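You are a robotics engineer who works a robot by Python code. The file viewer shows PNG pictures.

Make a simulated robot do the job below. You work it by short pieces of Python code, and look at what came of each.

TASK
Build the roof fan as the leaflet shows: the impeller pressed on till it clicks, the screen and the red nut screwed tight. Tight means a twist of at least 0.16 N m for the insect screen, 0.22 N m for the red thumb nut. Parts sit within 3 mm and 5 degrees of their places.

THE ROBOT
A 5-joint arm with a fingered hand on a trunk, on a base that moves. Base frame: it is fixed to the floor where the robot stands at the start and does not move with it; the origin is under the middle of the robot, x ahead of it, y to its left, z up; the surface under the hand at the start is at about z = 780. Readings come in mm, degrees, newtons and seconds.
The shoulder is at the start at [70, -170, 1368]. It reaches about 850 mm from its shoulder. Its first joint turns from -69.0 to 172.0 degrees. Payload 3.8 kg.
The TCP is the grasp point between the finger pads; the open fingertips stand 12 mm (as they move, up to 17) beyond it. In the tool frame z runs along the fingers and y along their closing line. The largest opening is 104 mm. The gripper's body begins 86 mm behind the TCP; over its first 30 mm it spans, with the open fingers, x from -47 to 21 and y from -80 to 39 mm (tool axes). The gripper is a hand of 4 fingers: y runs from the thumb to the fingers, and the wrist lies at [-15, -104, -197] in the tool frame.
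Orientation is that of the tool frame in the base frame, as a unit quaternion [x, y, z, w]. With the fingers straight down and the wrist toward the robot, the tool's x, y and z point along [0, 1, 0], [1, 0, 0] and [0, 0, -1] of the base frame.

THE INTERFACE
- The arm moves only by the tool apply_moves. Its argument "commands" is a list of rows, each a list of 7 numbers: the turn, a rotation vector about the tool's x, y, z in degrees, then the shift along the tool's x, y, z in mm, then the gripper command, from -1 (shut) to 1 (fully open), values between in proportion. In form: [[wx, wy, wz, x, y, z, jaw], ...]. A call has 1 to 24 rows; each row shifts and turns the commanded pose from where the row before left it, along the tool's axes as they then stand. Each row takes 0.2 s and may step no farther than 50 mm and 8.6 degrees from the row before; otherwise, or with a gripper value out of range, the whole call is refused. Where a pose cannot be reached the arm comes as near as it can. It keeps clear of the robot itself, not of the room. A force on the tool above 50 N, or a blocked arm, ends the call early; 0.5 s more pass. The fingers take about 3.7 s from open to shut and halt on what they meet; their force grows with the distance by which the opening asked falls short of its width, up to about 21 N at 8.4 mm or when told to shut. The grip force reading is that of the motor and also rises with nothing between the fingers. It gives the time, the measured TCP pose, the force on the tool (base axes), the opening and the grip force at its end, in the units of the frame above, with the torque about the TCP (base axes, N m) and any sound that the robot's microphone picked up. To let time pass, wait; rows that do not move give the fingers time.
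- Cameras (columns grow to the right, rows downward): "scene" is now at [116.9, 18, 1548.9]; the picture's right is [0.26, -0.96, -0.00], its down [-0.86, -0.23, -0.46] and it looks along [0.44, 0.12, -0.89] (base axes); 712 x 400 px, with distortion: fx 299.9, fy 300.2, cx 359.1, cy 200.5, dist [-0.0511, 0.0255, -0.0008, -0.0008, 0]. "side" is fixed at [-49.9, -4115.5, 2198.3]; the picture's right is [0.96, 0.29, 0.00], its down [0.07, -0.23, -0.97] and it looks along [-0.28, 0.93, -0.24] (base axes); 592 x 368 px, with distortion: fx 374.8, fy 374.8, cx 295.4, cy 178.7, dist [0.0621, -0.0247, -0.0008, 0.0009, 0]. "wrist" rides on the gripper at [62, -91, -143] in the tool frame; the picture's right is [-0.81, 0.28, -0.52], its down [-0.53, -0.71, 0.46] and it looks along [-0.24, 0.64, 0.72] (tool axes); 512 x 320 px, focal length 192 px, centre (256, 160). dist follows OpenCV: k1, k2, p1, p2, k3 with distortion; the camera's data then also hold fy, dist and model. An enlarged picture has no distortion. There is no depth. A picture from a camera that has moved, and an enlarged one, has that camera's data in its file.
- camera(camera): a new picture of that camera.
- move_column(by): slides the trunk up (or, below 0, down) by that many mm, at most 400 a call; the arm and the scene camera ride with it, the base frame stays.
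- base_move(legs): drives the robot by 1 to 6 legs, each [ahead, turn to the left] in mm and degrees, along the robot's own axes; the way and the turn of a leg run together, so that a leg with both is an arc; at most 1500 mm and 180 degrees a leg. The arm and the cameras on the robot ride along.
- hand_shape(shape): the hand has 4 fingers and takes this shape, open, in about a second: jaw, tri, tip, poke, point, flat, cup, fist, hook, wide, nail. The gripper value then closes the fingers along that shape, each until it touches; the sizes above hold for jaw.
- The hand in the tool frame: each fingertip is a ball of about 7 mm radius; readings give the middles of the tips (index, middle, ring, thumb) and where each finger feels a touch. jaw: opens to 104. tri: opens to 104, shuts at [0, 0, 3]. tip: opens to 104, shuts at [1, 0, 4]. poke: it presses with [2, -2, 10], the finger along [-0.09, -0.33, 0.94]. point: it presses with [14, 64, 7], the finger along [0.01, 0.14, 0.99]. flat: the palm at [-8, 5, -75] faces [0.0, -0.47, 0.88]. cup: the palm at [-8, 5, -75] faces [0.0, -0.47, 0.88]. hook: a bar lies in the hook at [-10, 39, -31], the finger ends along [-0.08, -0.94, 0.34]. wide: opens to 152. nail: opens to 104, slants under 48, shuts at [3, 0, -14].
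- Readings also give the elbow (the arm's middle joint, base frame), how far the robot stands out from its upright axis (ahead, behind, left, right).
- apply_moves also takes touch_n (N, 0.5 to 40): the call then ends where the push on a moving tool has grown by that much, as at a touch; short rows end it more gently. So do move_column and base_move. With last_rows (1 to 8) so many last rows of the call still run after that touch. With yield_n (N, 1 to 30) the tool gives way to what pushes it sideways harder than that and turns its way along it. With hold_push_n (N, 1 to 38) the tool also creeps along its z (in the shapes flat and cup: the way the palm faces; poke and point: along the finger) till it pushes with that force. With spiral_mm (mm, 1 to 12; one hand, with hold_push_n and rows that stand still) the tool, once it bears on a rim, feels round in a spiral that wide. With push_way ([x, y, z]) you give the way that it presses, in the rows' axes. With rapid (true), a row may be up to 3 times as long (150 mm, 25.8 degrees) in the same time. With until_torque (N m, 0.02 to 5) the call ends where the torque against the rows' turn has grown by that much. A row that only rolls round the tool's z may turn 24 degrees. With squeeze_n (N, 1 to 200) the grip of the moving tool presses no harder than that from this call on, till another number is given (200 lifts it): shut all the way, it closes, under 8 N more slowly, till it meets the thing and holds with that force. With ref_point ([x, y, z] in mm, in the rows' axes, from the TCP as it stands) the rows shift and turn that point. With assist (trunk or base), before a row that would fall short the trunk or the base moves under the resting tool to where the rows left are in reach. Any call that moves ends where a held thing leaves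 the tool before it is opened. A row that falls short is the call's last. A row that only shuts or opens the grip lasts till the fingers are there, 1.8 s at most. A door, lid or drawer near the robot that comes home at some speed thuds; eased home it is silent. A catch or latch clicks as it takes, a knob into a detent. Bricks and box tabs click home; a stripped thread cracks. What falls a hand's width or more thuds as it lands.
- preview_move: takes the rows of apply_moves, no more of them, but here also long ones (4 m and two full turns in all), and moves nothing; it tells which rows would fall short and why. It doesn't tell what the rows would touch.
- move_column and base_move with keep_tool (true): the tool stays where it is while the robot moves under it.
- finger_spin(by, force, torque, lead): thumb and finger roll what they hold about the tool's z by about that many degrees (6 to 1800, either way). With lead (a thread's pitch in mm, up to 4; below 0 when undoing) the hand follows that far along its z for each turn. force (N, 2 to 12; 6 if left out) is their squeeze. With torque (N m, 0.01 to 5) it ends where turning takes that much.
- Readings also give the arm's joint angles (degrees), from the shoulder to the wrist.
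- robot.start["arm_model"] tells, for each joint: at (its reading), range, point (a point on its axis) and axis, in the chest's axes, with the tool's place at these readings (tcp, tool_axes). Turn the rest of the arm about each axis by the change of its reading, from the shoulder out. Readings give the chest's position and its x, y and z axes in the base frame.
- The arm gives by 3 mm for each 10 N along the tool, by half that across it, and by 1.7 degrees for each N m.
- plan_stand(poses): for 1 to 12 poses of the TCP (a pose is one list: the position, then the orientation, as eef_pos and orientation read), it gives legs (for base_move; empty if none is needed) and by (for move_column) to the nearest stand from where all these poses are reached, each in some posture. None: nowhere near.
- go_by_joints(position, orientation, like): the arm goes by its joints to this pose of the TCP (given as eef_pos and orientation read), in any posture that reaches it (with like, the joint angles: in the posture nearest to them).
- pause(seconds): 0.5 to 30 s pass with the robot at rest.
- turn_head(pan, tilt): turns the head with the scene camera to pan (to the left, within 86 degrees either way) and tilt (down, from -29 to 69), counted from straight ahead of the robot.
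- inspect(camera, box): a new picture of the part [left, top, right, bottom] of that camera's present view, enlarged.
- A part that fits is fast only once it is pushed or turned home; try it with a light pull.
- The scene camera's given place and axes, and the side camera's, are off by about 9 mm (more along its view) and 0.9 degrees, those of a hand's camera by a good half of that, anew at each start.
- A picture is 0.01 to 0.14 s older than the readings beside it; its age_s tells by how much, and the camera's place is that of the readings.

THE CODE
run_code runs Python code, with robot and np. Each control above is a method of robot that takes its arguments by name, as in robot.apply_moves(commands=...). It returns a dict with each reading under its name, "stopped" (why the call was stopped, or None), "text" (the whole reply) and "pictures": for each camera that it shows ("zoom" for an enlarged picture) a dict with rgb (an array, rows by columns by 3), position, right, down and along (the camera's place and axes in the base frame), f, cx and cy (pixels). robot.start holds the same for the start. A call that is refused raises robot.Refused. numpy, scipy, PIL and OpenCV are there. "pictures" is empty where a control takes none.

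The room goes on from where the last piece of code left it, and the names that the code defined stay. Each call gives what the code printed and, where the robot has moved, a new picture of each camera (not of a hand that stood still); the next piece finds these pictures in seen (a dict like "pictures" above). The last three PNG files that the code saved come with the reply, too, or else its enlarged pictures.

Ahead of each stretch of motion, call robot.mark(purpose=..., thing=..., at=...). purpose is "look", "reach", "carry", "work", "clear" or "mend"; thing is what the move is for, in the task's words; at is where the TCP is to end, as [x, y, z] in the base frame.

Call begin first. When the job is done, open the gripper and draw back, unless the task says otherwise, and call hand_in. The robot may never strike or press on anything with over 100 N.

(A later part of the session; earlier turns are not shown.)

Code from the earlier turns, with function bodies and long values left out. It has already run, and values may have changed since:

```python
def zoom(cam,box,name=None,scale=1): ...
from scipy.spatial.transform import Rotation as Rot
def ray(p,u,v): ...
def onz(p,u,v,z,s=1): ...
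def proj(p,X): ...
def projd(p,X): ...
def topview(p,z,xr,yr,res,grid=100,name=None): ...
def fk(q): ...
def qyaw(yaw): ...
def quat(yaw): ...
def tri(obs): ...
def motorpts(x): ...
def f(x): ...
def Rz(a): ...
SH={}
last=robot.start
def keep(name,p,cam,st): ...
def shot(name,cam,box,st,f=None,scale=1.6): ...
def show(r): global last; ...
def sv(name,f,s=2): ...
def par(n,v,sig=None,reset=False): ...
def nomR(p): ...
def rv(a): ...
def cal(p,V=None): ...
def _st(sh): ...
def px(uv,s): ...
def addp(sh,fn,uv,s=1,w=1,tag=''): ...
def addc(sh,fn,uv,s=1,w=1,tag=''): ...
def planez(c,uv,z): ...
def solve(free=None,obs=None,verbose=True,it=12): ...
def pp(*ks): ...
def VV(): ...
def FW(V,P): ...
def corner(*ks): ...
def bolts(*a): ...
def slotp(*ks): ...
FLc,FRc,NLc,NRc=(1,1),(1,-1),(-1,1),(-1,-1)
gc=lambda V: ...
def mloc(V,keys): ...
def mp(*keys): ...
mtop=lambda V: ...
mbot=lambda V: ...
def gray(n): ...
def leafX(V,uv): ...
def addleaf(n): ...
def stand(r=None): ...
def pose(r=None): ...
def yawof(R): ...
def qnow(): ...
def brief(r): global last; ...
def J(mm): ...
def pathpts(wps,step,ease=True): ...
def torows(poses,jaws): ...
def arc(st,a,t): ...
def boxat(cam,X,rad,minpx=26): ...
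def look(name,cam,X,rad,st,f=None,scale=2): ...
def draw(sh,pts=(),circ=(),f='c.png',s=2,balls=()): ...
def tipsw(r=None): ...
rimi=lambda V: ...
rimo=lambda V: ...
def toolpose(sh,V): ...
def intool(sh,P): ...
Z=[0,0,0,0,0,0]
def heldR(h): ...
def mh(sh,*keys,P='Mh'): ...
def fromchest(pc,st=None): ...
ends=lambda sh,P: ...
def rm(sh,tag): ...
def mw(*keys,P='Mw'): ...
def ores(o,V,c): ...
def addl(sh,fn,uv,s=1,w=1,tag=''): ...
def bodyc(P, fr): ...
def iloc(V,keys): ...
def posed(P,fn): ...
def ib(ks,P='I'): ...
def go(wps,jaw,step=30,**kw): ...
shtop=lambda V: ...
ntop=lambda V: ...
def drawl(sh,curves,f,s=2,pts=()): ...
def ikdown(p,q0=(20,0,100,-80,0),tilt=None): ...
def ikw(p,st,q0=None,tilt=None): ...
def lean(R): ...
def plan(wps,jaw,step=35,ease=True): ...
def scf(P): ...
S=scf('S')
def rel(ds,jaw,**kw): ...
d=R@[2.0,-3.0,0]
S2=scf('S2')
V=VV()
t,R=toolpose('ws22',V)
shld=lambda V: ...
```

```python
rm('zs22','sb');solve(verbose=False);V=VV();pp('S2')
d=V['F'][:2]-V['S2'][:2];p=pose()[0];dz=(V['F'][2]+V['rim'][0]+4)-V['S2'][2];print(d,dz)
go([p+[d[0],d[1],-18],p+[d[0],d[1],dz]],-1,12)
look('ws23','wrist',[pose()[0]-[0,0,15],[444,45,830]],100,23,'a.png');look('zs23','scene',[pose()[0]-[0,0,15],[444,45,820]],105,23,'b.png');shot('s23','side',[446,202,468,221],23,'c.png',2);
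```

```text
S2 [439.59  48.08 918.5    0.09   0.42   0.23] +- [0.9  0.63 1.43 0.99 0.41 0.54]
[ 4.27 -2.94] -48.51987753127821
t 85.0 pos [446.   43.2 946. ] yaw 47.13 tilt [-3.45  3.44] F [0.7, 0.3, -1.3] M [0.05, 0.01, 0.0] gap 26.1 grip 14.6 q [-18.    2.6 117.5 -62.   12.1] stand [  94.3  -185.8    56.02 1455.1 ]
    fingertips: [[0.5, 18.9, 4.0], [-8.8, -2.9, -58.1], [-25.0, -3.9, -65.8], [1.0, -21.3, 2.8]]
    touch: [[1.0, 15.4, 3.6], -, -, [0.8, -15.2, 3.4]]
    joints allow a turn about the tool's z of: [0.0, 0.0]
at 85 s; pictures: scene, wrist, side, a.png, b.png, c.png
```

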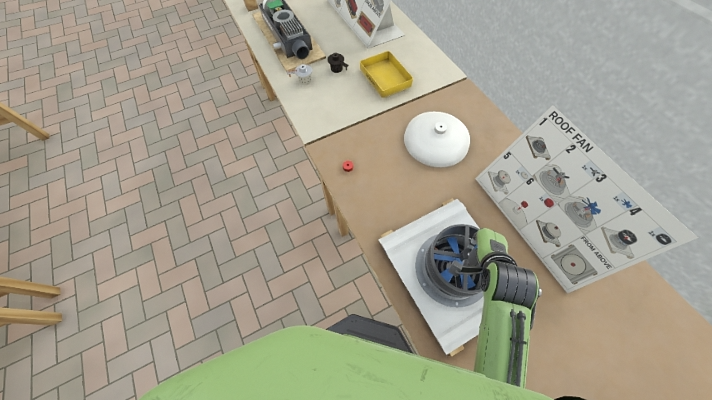

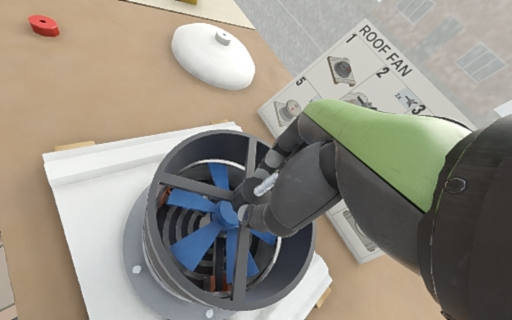

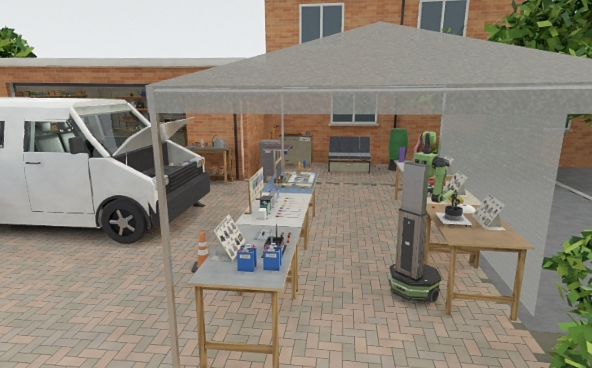

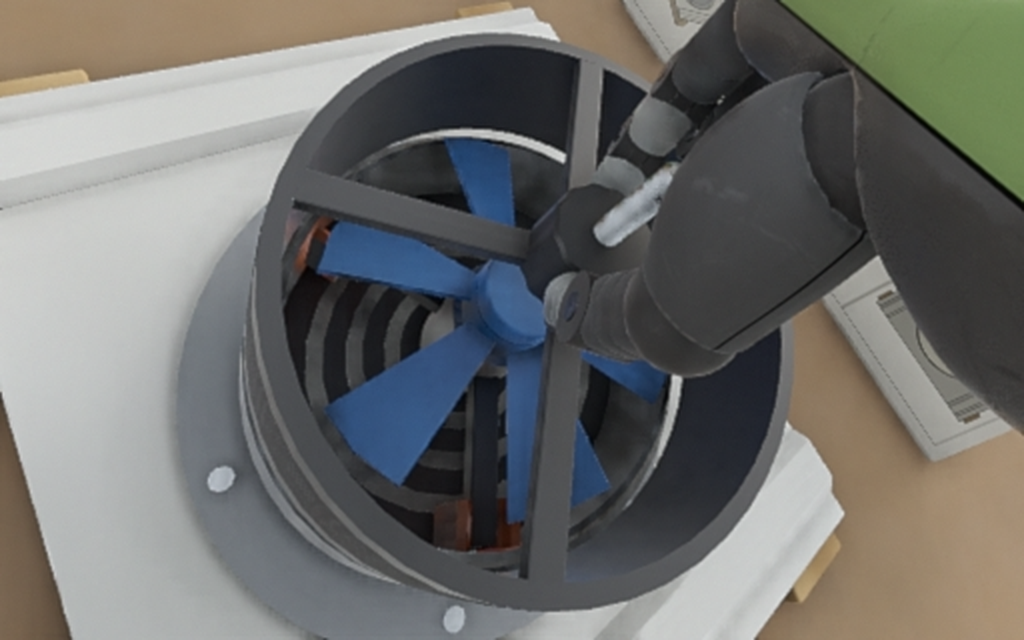

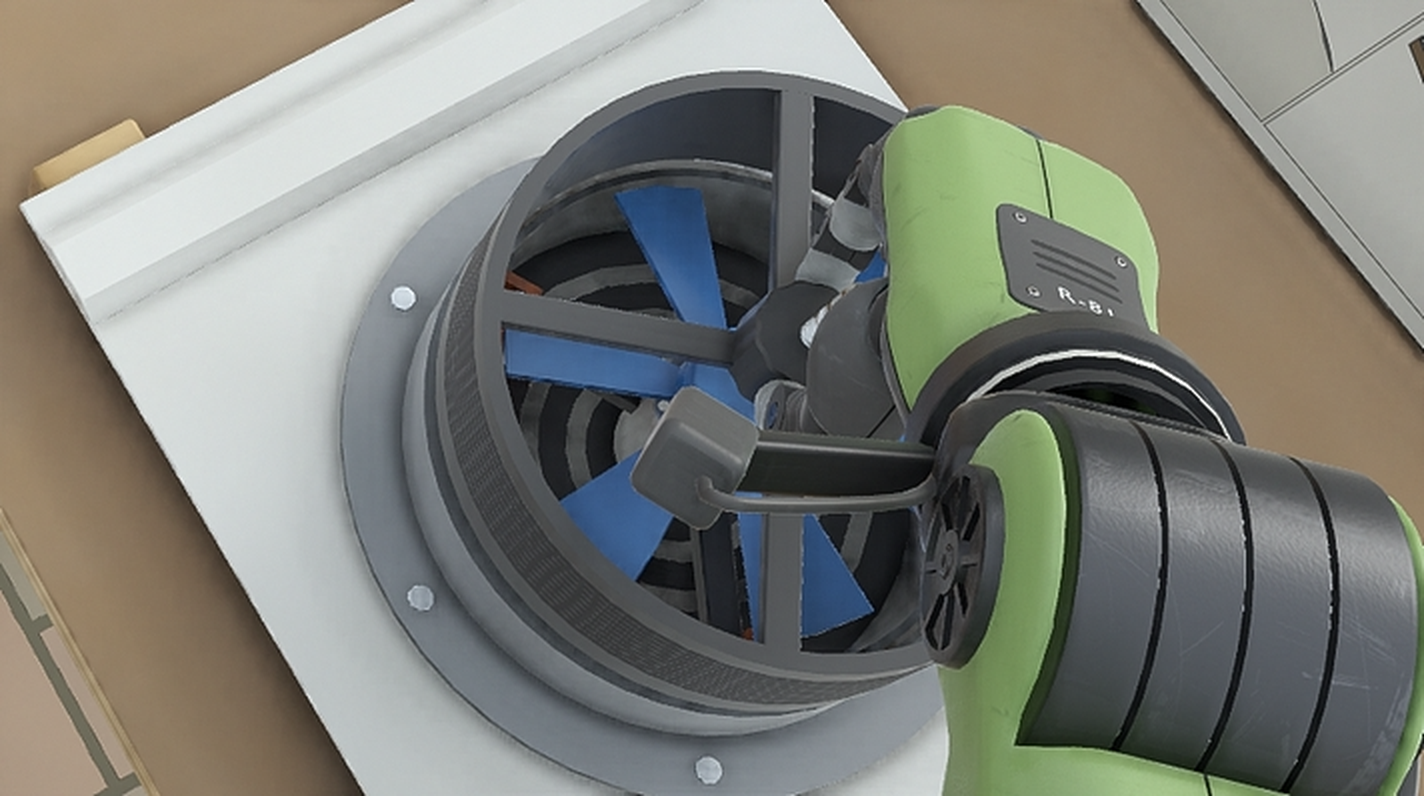

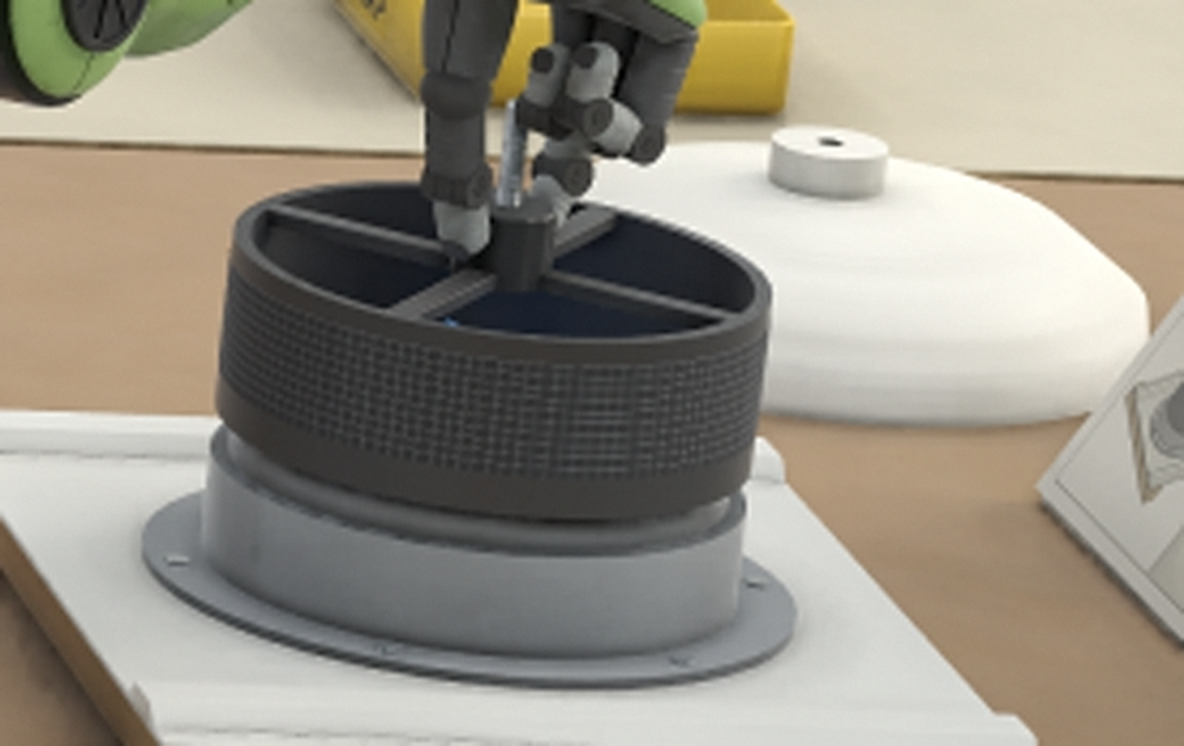

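```python
addp('ws23',bolts(180,240),[(220,479),(455,619)],2,tag='bo');addp('ws23',corner(FRc,FLc),[(845,514),(531,7)],2,tag='sh')
addp('zs23',bolts(120,180,240),[(403,297),(421,598),(708,770)],2,tag='bo');addp('zs23',corner(NLc),[(19,205)],2,tag='sh')
look('zl23','scene',[[690,290,785],[730,-123,785],[879,-96,1047],[800,300,1047]],10,23);addleaf('zl23')
look('wl23','wrist',[[690,290,785],[730,-123,785],[800,300,1047]],10,23);addleaf('wl23')
par('S3',[443,45,870,0,0,0],np.array([1e3,1e3,1e3,1,10,10]),reset=True);S3=scf('S3')
addl('ws23',S3['o'],[(495,33),(795,345),(565,611),(365,72),(752,505)],2,.7,'so');addl('ws23',S3['i'],[(495,46),(782,345),(580,584),(282,310)],2,.5,'si');addl('ws23',S3['bi'],[(470,128),(683,385),(650,478),(545,143)],2,.7,'sbi')
addl('zs23',S3['o'],[(750,70),(600,112),(900,107)],2,.6,'so');addl('zs23',S3['i'],[(750,88),(502,335),(840,653)],2,.6,'si');addl('zs23',S3['bi'],[(690,158),(765,169)],2,.7,'sbi')
solve(verbose=1.3);pp('S3','F','nt_wrist23');V=VV();t,R=toolpose('ws23',V);print(t,R.T@(posed('S3',lambda V:np.array([0,0,73.7]))(V)-t))
drawl('ws23',S3.values(),'a.png');drawl('zs23',S3.values(),'b.png')
```

```text
zl23 70
wl23 27
wb9/mw:1.5 wi13/ri:1.7 zs0/sb:1.8 zs1/si:1.3 zs1/sb:1.6 zs18/sbi:1.4 ws20/so:2.3
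S3 [445.24  44.1  869.54  -0.08   0.53   0.03] +- [1.01 0.62 1.48 0.99 0.42 0.74]
F [443.9   45.13 813.9    9.64] +- [0.6  0.49 1.24 0.09]
nt_wrist23 [-0.21  0.26 -0.25] +- [0.48 0.52 0.61]
[445.72  43.43 945.69] [ 0.1  -0.32  2.48]
at 85 s; pictures: a.png, b.png
```

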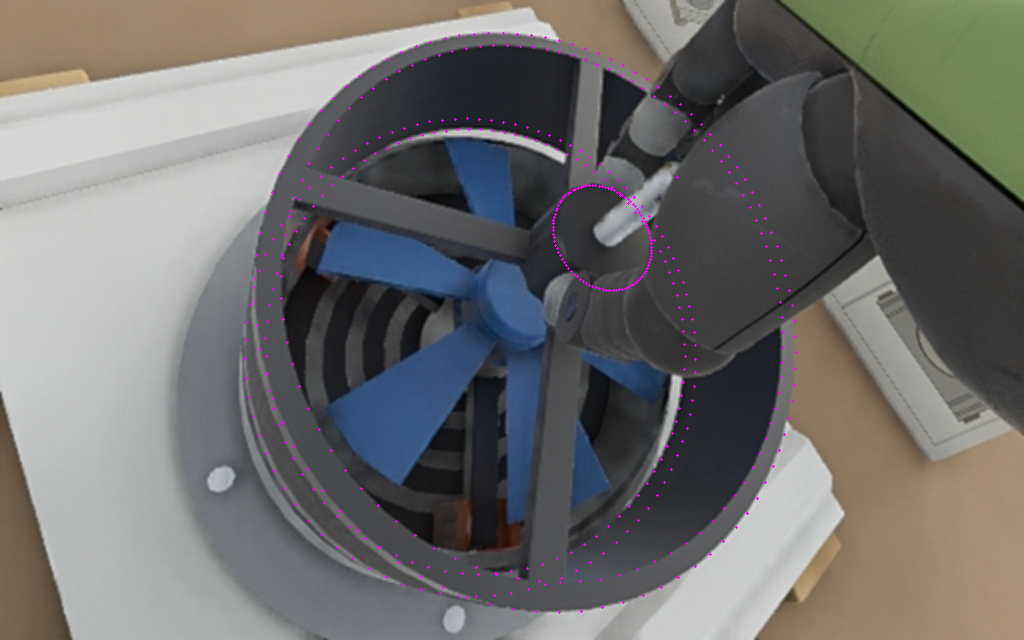

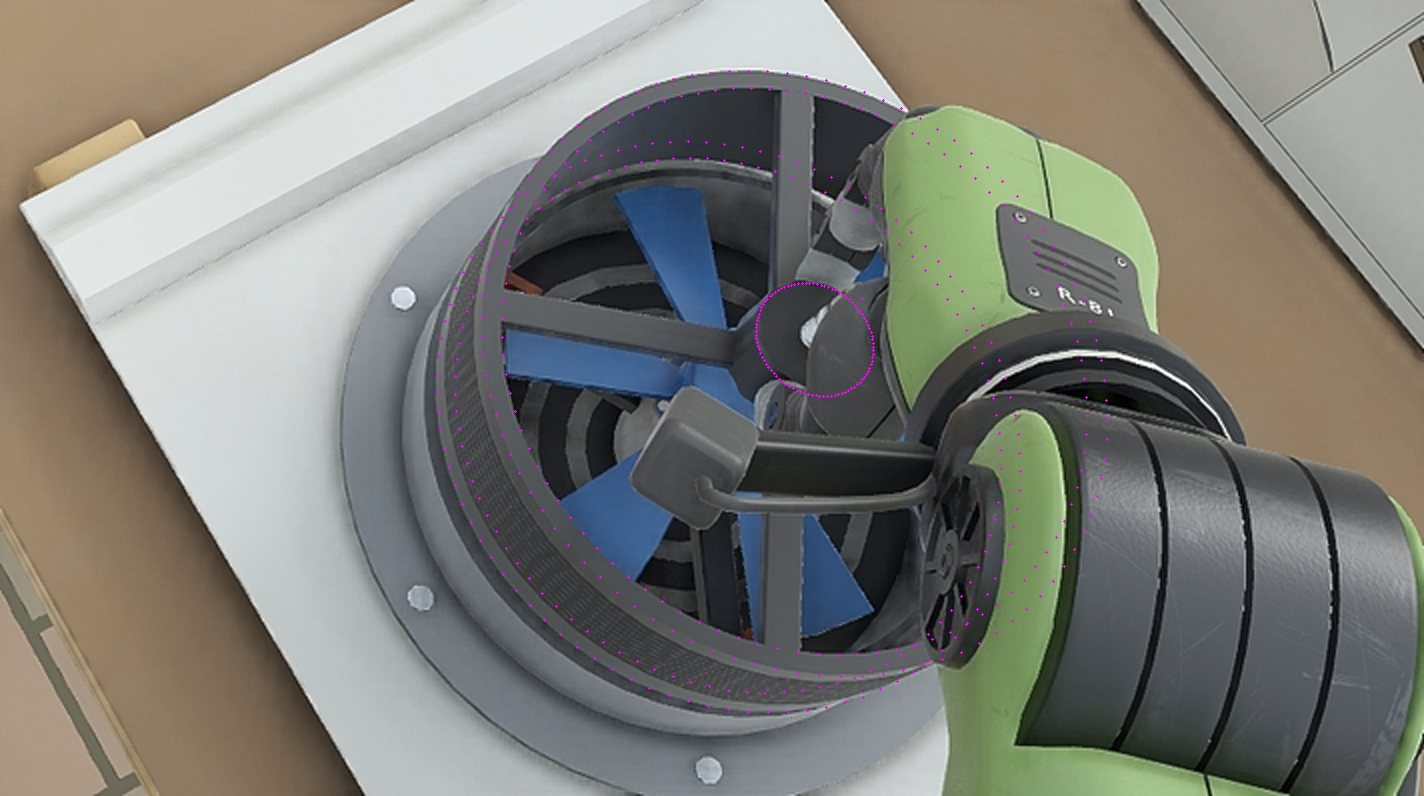

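```python
offs=[];rots=[]
for n,p_ in SH.items():
    if p_['cam']=='wrist':
        P,R=pose(p_['rd']);offs.append(R.T@(p_['position']-P));rots.append(R.T@nomR(p_))
        if n in('wb0','wm3','wm6','wi11','ws19','ws20','ws22','ws23'): print(n,offs[-1])
CO=np.median(offs,0);CR=Rot.from_matrix(rots).mean().as_matrix();print(CO)
def toolpose(sh,V):
    p=SH[sh];k='wrist%s'%p['st'];z=np.zeros(3)
    if 'R0' not in p: p['R0']=nomR(p)
    R=p['R0']@rv(V.get('nr_'+k,z))@CR.T
    return p['position']+V.get('nt_'+k,z)-R@CO,R
rows=rel([[-1.0,.9,-1]]+[[0,0,-1.5]]*11,-1)
brief(robot.apply_moves(commands=rows,touch_n=4))
look('ws24','wrist',[pose()[0]-[0,0,15],[444,45,830]],100,24,'a.png');look('zs24','scene',[pose()[0]-[0,0,15],[444,45,820]],105,24,'b.png');shot('s24','side',[446,202,468,221],24,'c.png',2);
```

```text
wb0 [  62.78  -90.06 -142.78]
wm3 [  62.24  -92.24 -142.49]
wm6 [  62.47  -90.52 -141.8 ]
wi11 [  62.42  -91.13 -142.67]
ws19 [  61.01  -91.03 -142.99]
ws20 [  62.85  -91.89 -143.09]
ws22 [  63.01  -93.47 -142.24]
ws23 [  61.12  -91.4  -143.41]
[  62.54  -90.92 -142.78]
t 87.2 pos [445.9  44.7 937.4] yaw 47.23 tilt [-3.47  3.7 ] F [-0.9, -0.2, 0.5] M [0.0, 0.0, -0.04] gap 25.8 grip 13.7 q [-18.    2.2 115.8 -60.3  11.9] stand [  94.1  -185.9    56.02 1455.  ]
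    fingertips: [[0.5, 18.9, 4.0], [-8.8, -2.9, -58.1], [-25.0, -3.9, -65.8], [1.0, -21.3, 2.8]]
    touch: [[1.4, 14.2, 3.9], -, -, [-0.2, -15.5, 2.3]]
    joints allow a turn about the tool's z of: [0.0, 0.0]
    stopped in row 9: the force on the tool changed by as much as was asked; the commanded pose now lies on the row's line, as far along as the tool got
at 87 s; pictures: scene, wrist, side, a.png, b.png, c.png
```

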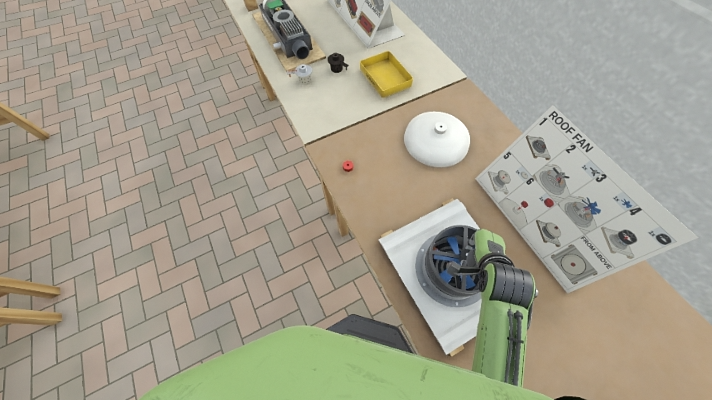

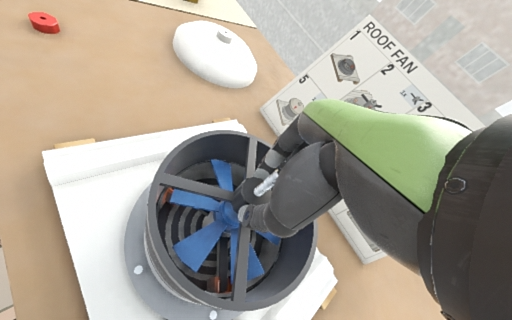

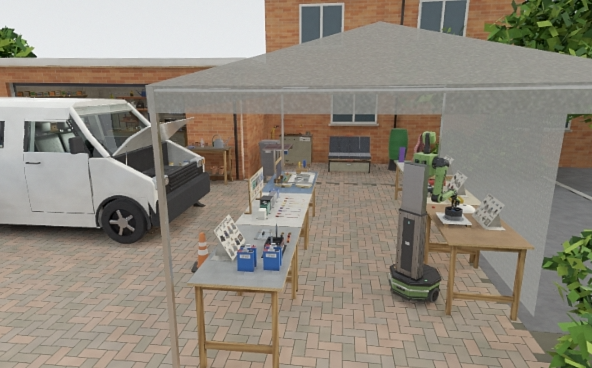

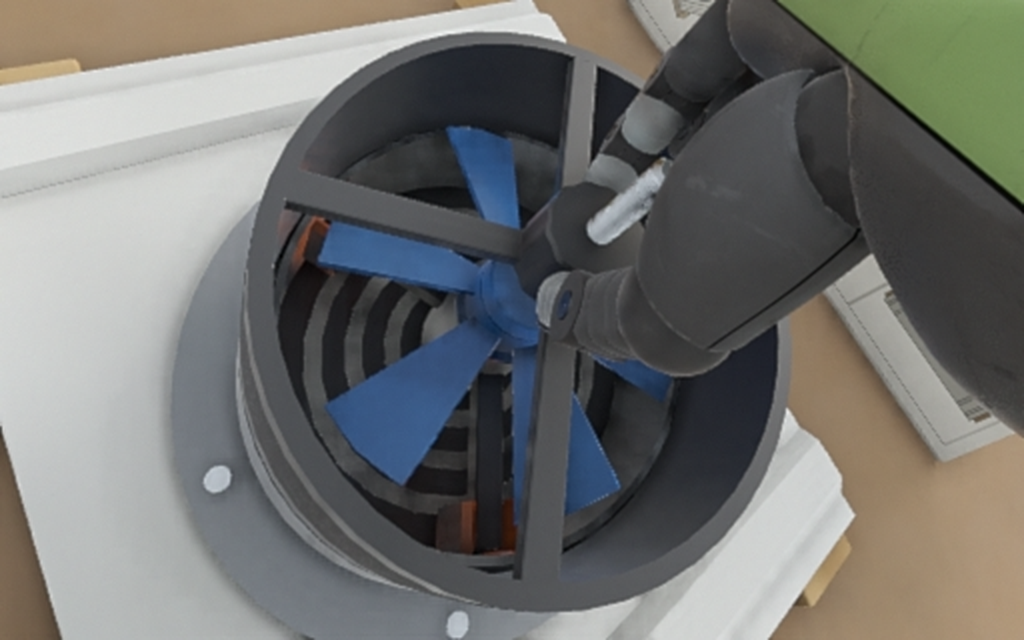

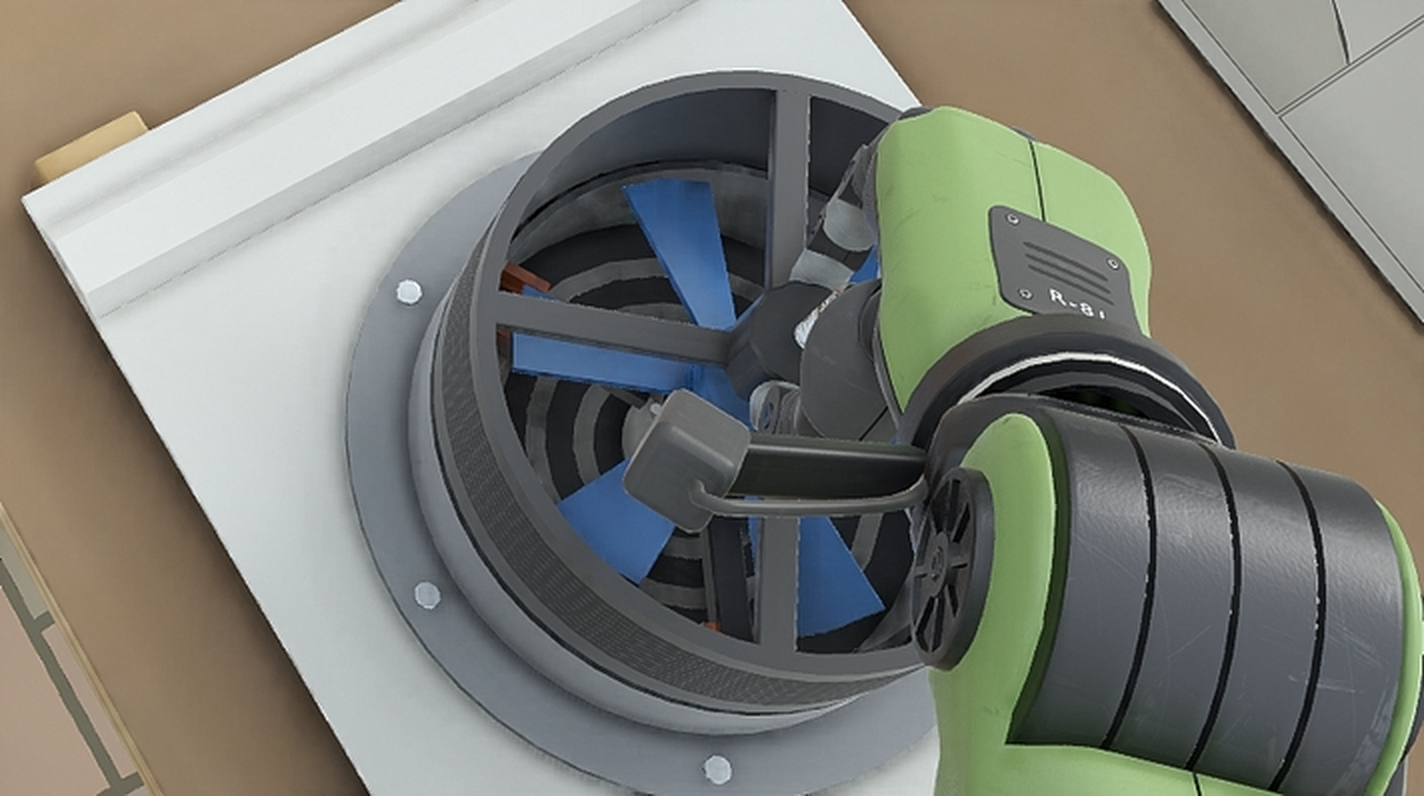

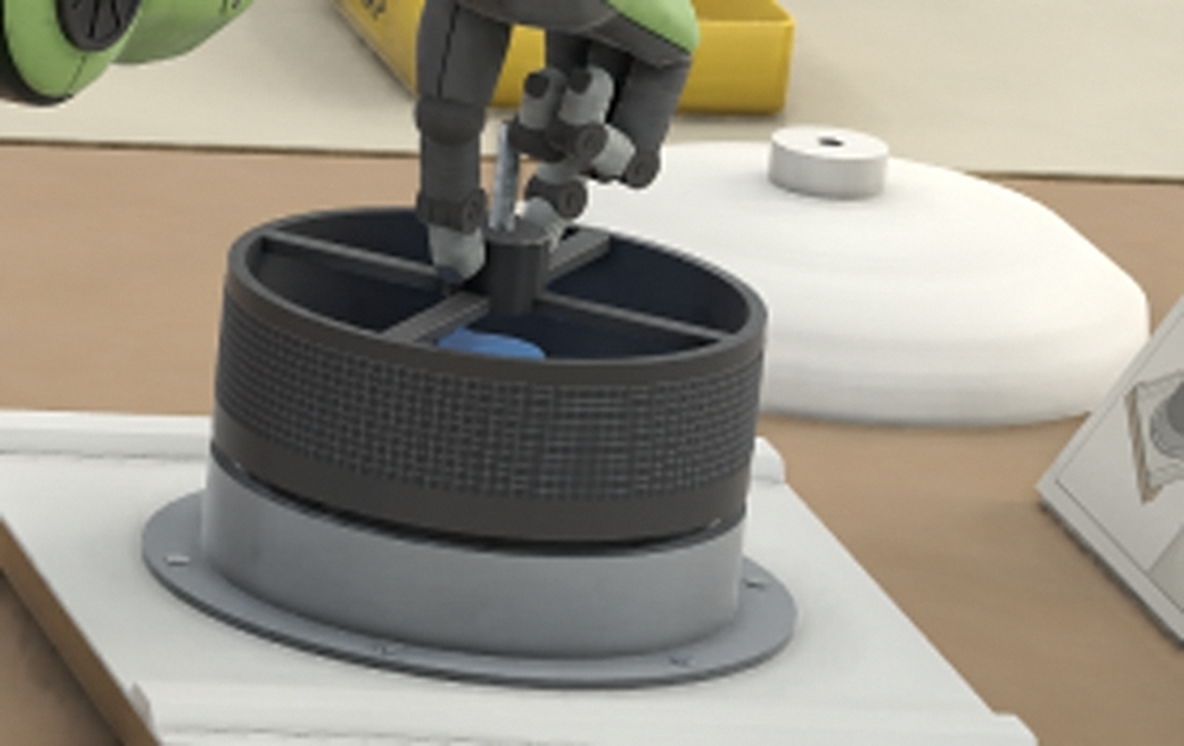

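```python
robot.mark(purpose='work',thing='insect screen',at=[445,45,934])
brief(robot.finger_spin(by=120,force=10,torque=0.22,lead=3))
look('ws25','wrist',[pose()[0]-[0,0,15],[444,45,830]],100,25,'a.png');look('zs25','scene',[pose()[0]-[0,0,15],[444,45,820]],105,25,'b.png');shot('s25','side',[446,202,468,221],25,'c.png',2);
```

```text
t 96.1 pos [444.8  44.6 937.1] yaw 47.39 tilt [-3.62  3.62] F [0.8, -0.3, -0.2] M [0.04, 0.03, 0.01] gap 30.6 grip 0.2 q [-18.1   2.1 115.7 -60.2  11.8] stand [  94.2  -185.8    56.03 1455.1 ]
    fingertips: [[8.0, 22.8, 4.3], [-9.7, -3.3, -50.9], [-25.0, -5.4, -59.2], [-7.4, -22.4, 3.2]]
    fingers rolled: 124.0
    strokes: 4
at 96 s; pictures: scene, wrist, side, a.png, b.png, c.png
```

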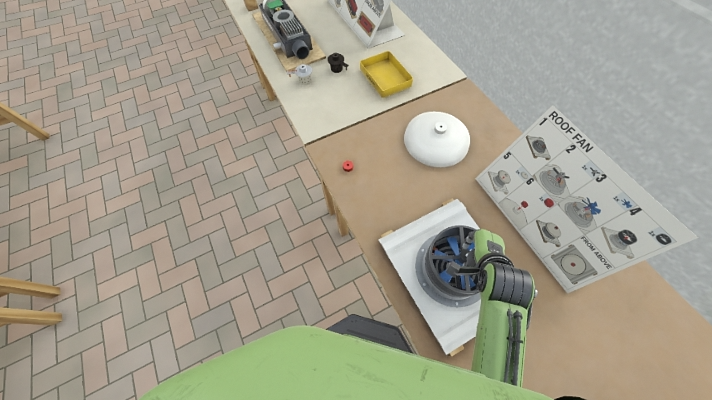

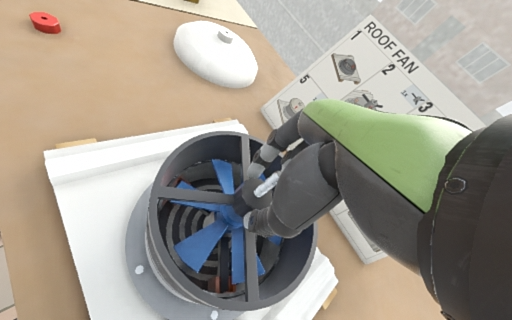

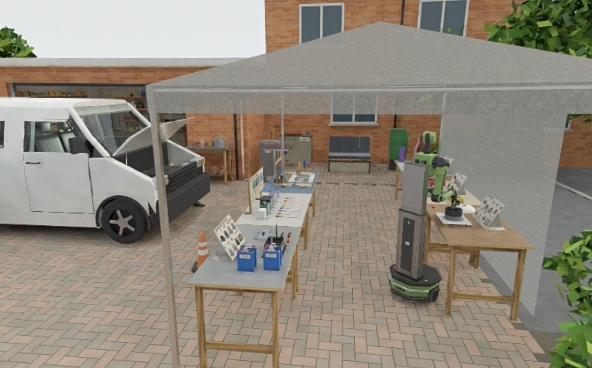

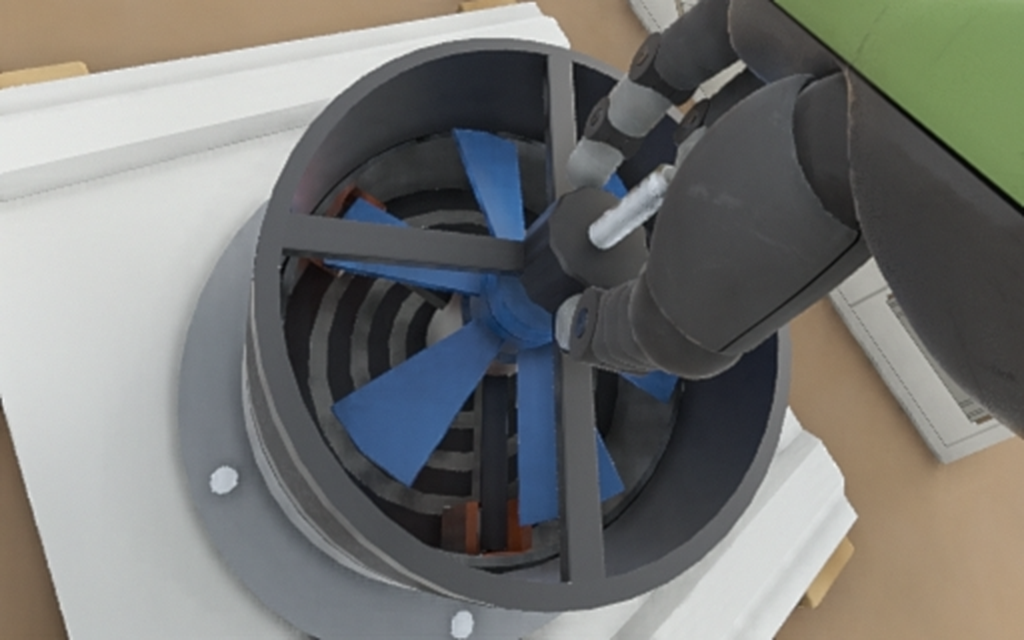

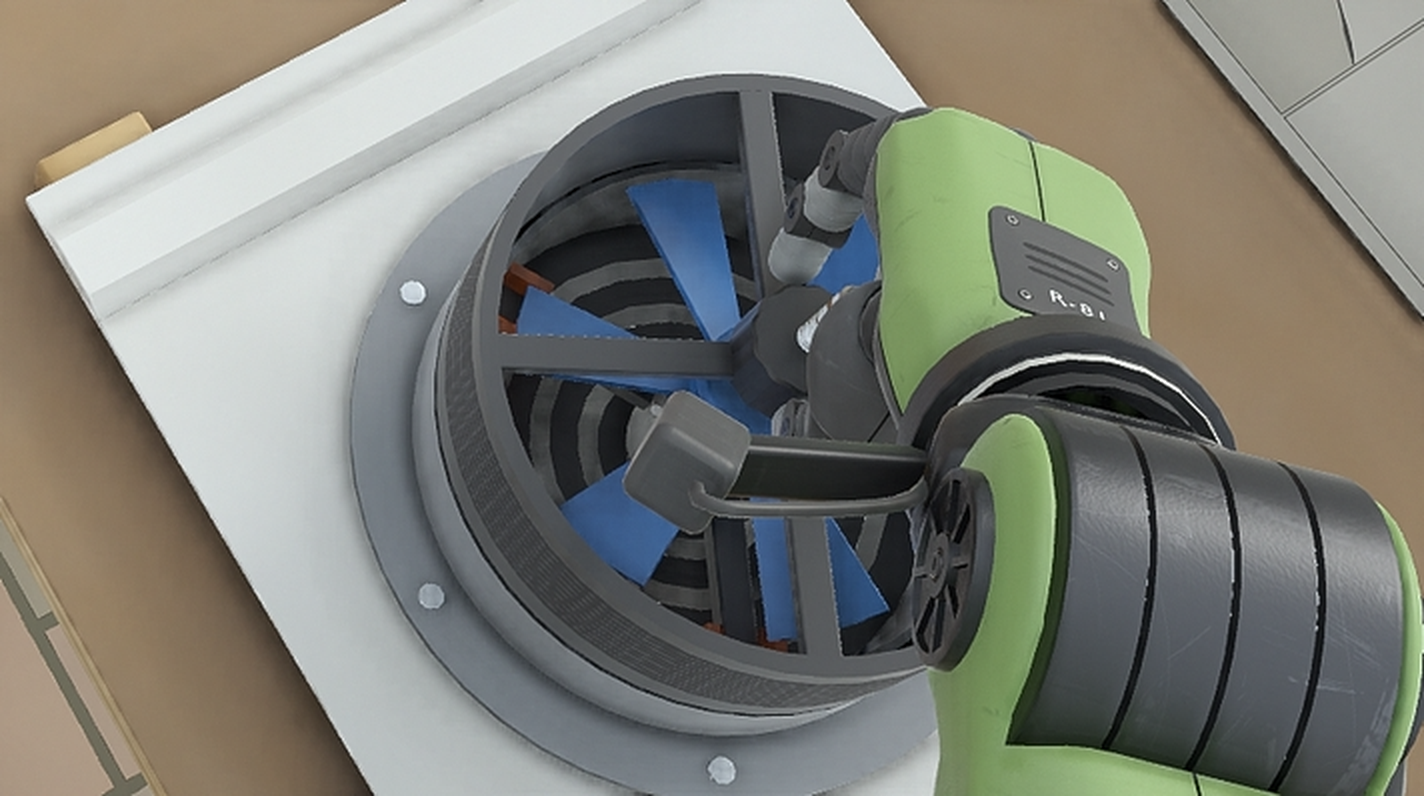

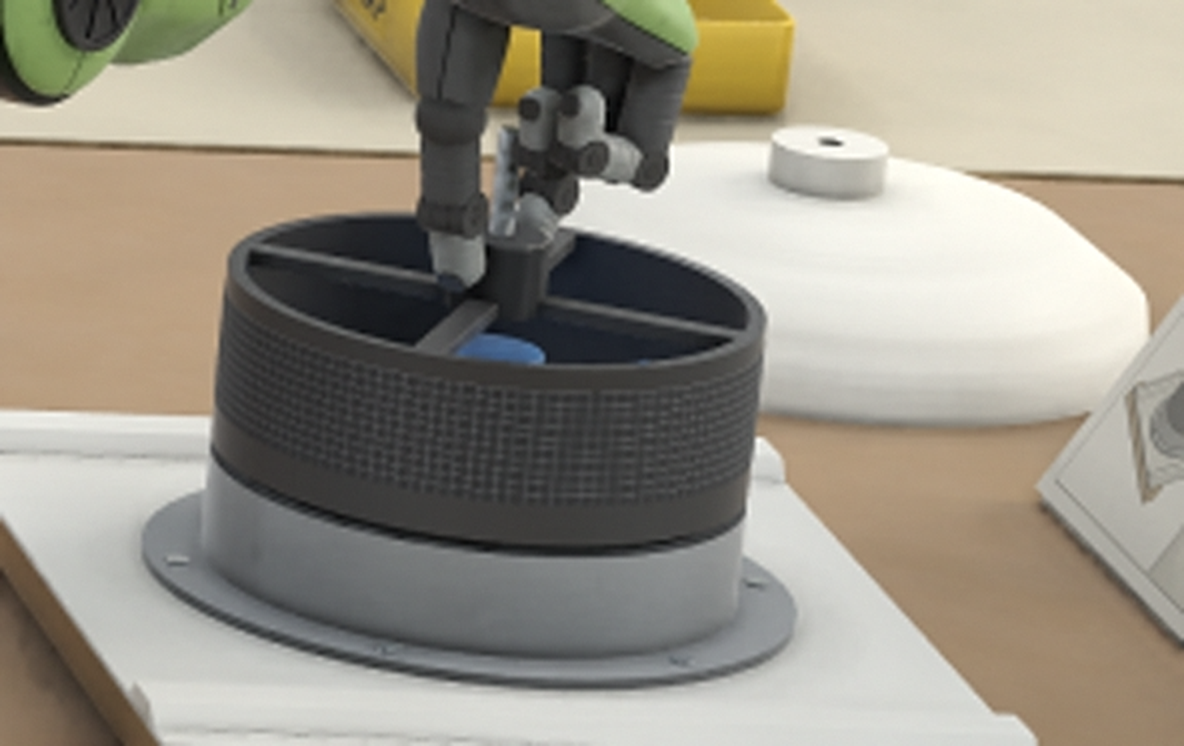

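```python
brief(robot.apply_moves(commands=rel([[0,0,-2.2]],J(last['finger_gap']))))
brief(robot.finger_spin(by=240,force=11,torque=0.22,lead=4))
look('ws26','wrist',[pose()[0]-[0,0,15],[444,45,830]],100,26,'a.png');look('zs26','scene',[pose()[0]-[0,0,15],[444,45,820]],105,26,'b.png');shot('s26','side',[446,202,468,221],26,'c.png',2);
```

```text
t 96.7 pos [444.7  44.4 934.2] yaw 47.24 tilt [-3.58  3.74] F [-0.9, 0.6, -0.7] M [-0.01, 0.0, 0.02] gap 30.2 grip 0.1 q [-18.    2.1 115.2 -59.7  11.8] stand [  94.3  -185.8    56.02 1455.1 ]
    fingertips: [[0.5, 22.9, 3.6], [-9.0, -3.5, -46.4], [-24.6, -6.3, -54.8], [0.3, -23.7, 2.6]]
    joints allow a turn about the tool's z of: [0.0, 0.0]
t 113.4 pos [445.2  46.1 930.6] yaw 47.40 tilt [-3.71  3.41] F [0.0, -0.8, 0.0] M [0.01, 0.01, 0.02] gap 29.3 grip 0.1 q [-17.8   2.1 114.6 -59.5  11.7] stand [  94.4  -185.9    56.03 1455.1 ]
    mean force: [-0.31, 0.23, 0.2]
    fingertips: [[5.6, 23.2, 4.2], [-8.6, -4.3, -50.1], [-25.3, -6.5, -58.5], [-6.7, -23.9, 3.4]]
    fingers rolled: 241.0
    strokes: 7
at 113 s; pictures: scene, wrist, side, a.png, b.png, c.png
```

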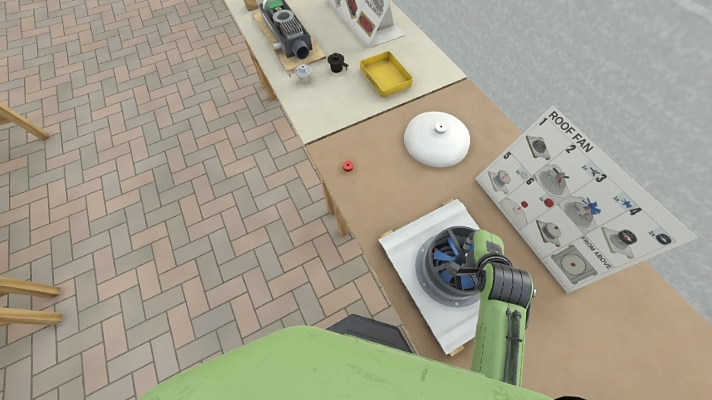

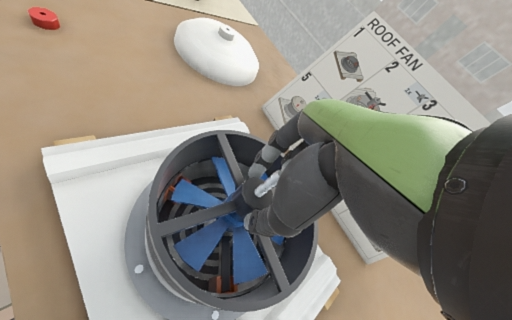

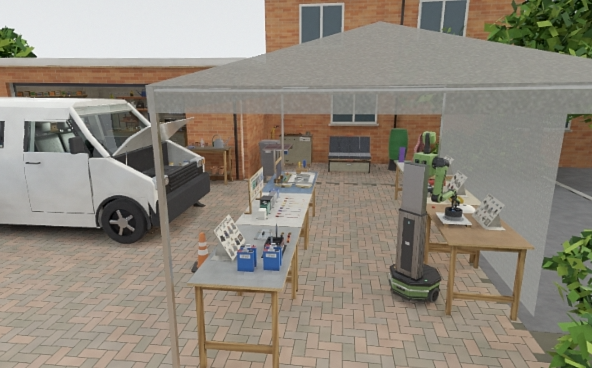

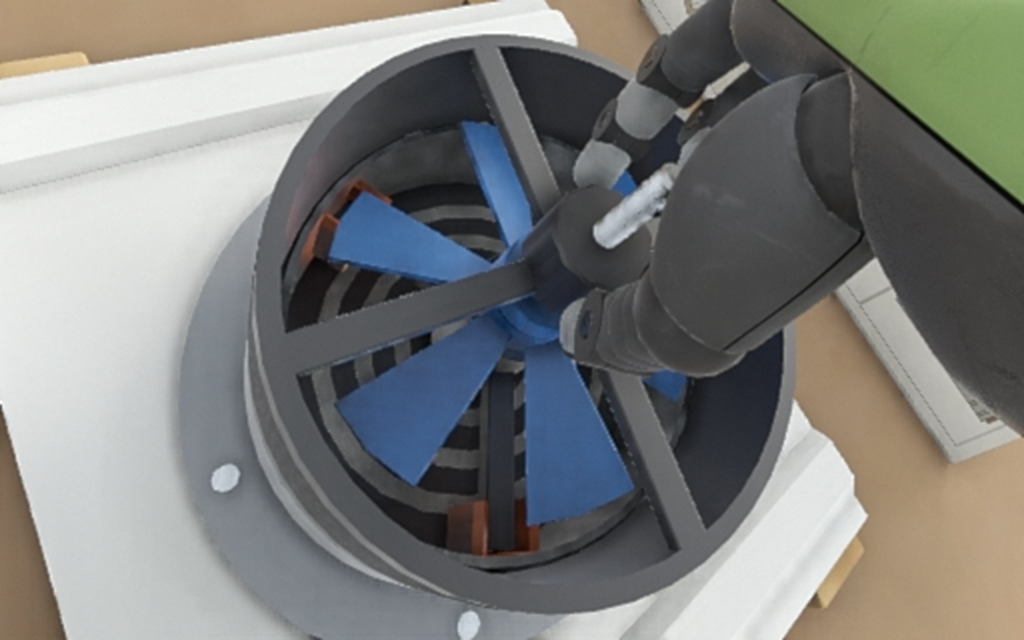

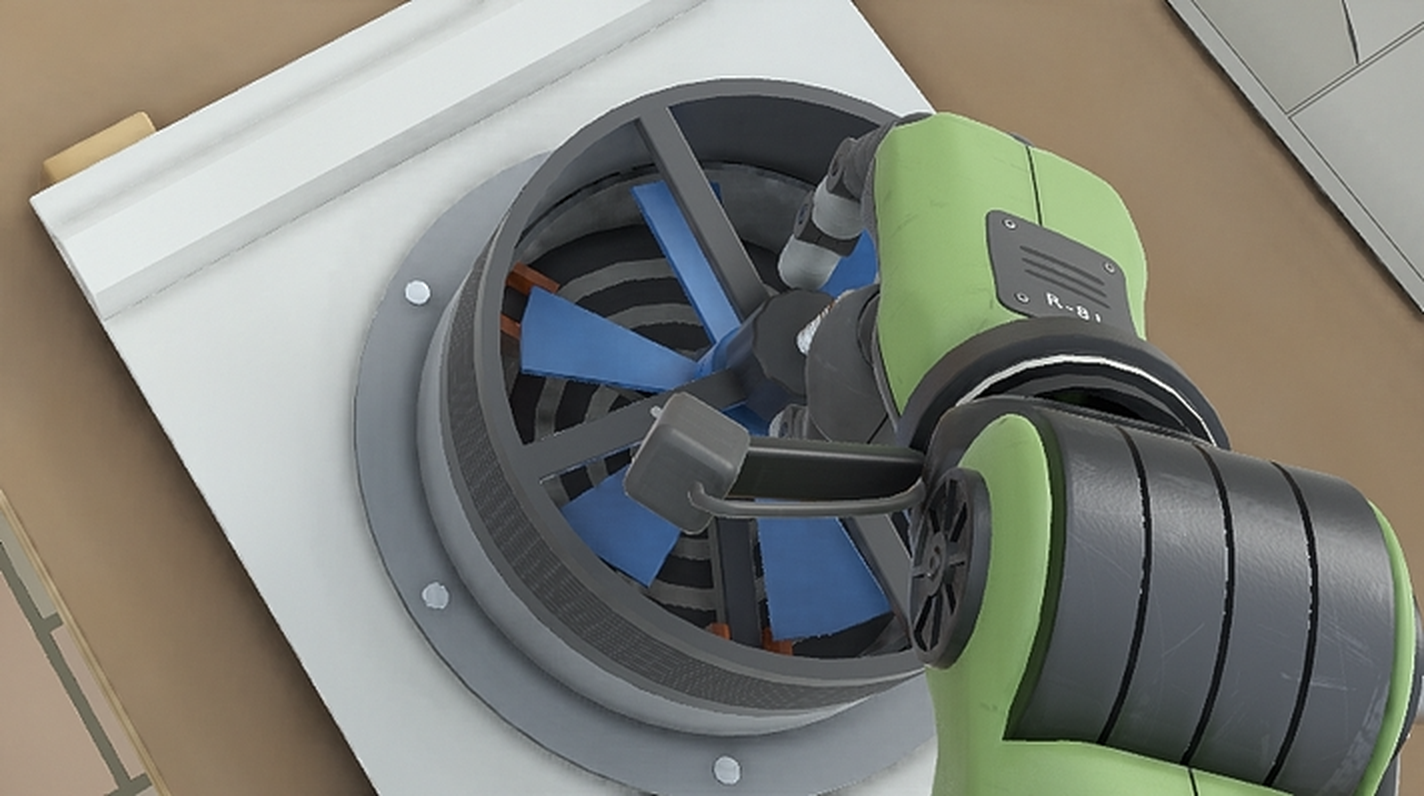

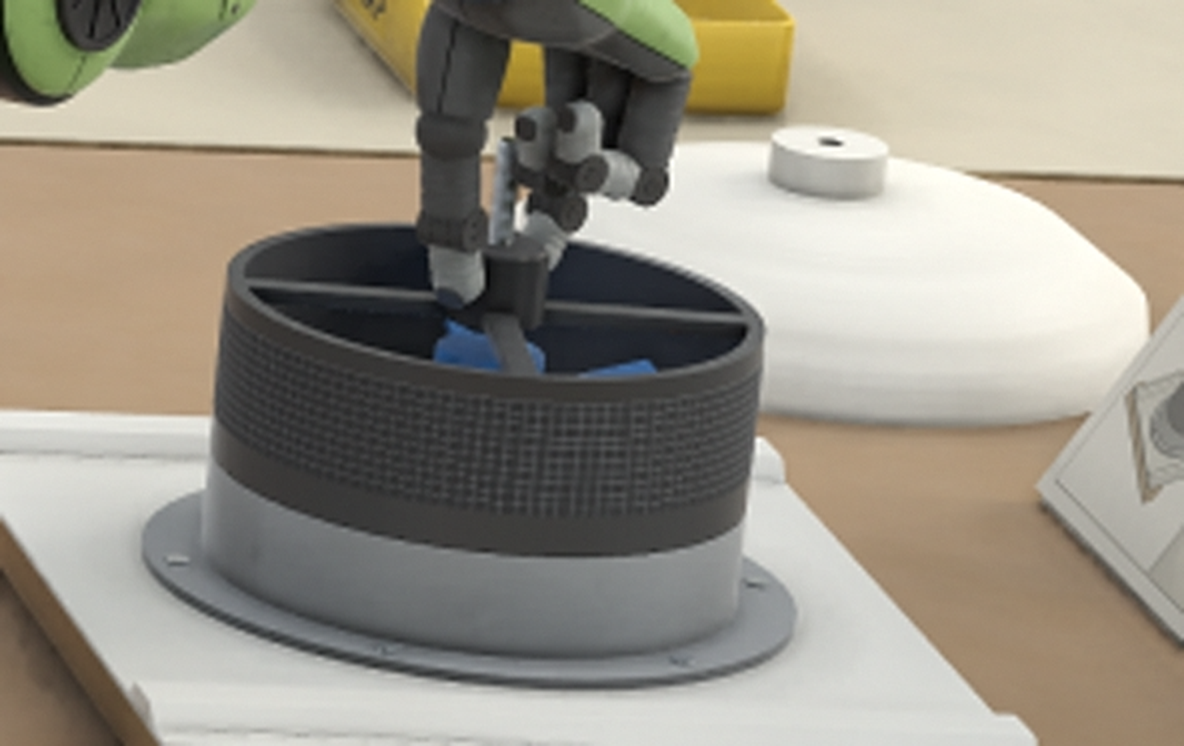

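```python
brief(robot.finger_spin(by=100,force=12,torque=0.22,lead=1))
look('ws27','wrist',[pose()[0]-[0,0,15],[444,45,830]],100,27,'a.png');look('zs27','scene',[pose()[0]-[0,0,15],[444,45,820]],105,27,'b.png');shot('s27','side',[446,202,468,221],27,'c.png',2);
```

```text
t 125.6 pos [444.9  46.3 930.2] yaw 47.40 tilt [-3.71  3.41] F [-0.3, 0.6, -0.4] M [0.06, -0.04, -0.01] gap 27.6 grip 12.0 q [-17.9   2.1 114.5 -59.4  11.7] stand [  94.2  -185.6    56.03 1455.  ]
    mean force: [-0.9, 0.29, 0.15]
    fingertips: [[0.4, 18.4, 3.6], [-8.4, -3.3, -57.2], [-25.0, -6.2, -65.3], [0.6, -21.3, 3.5]]
    touch: [[0.2, 13.8, 4.8], -, -, [-1.0, -16.0, 3.2]]
    fingers rolled: 50.0
    strokes: 2
    stopped: the wrist has no room to roll
at 126 s; pictures: scene, wrist, side, a.png, b.png, c.png
```

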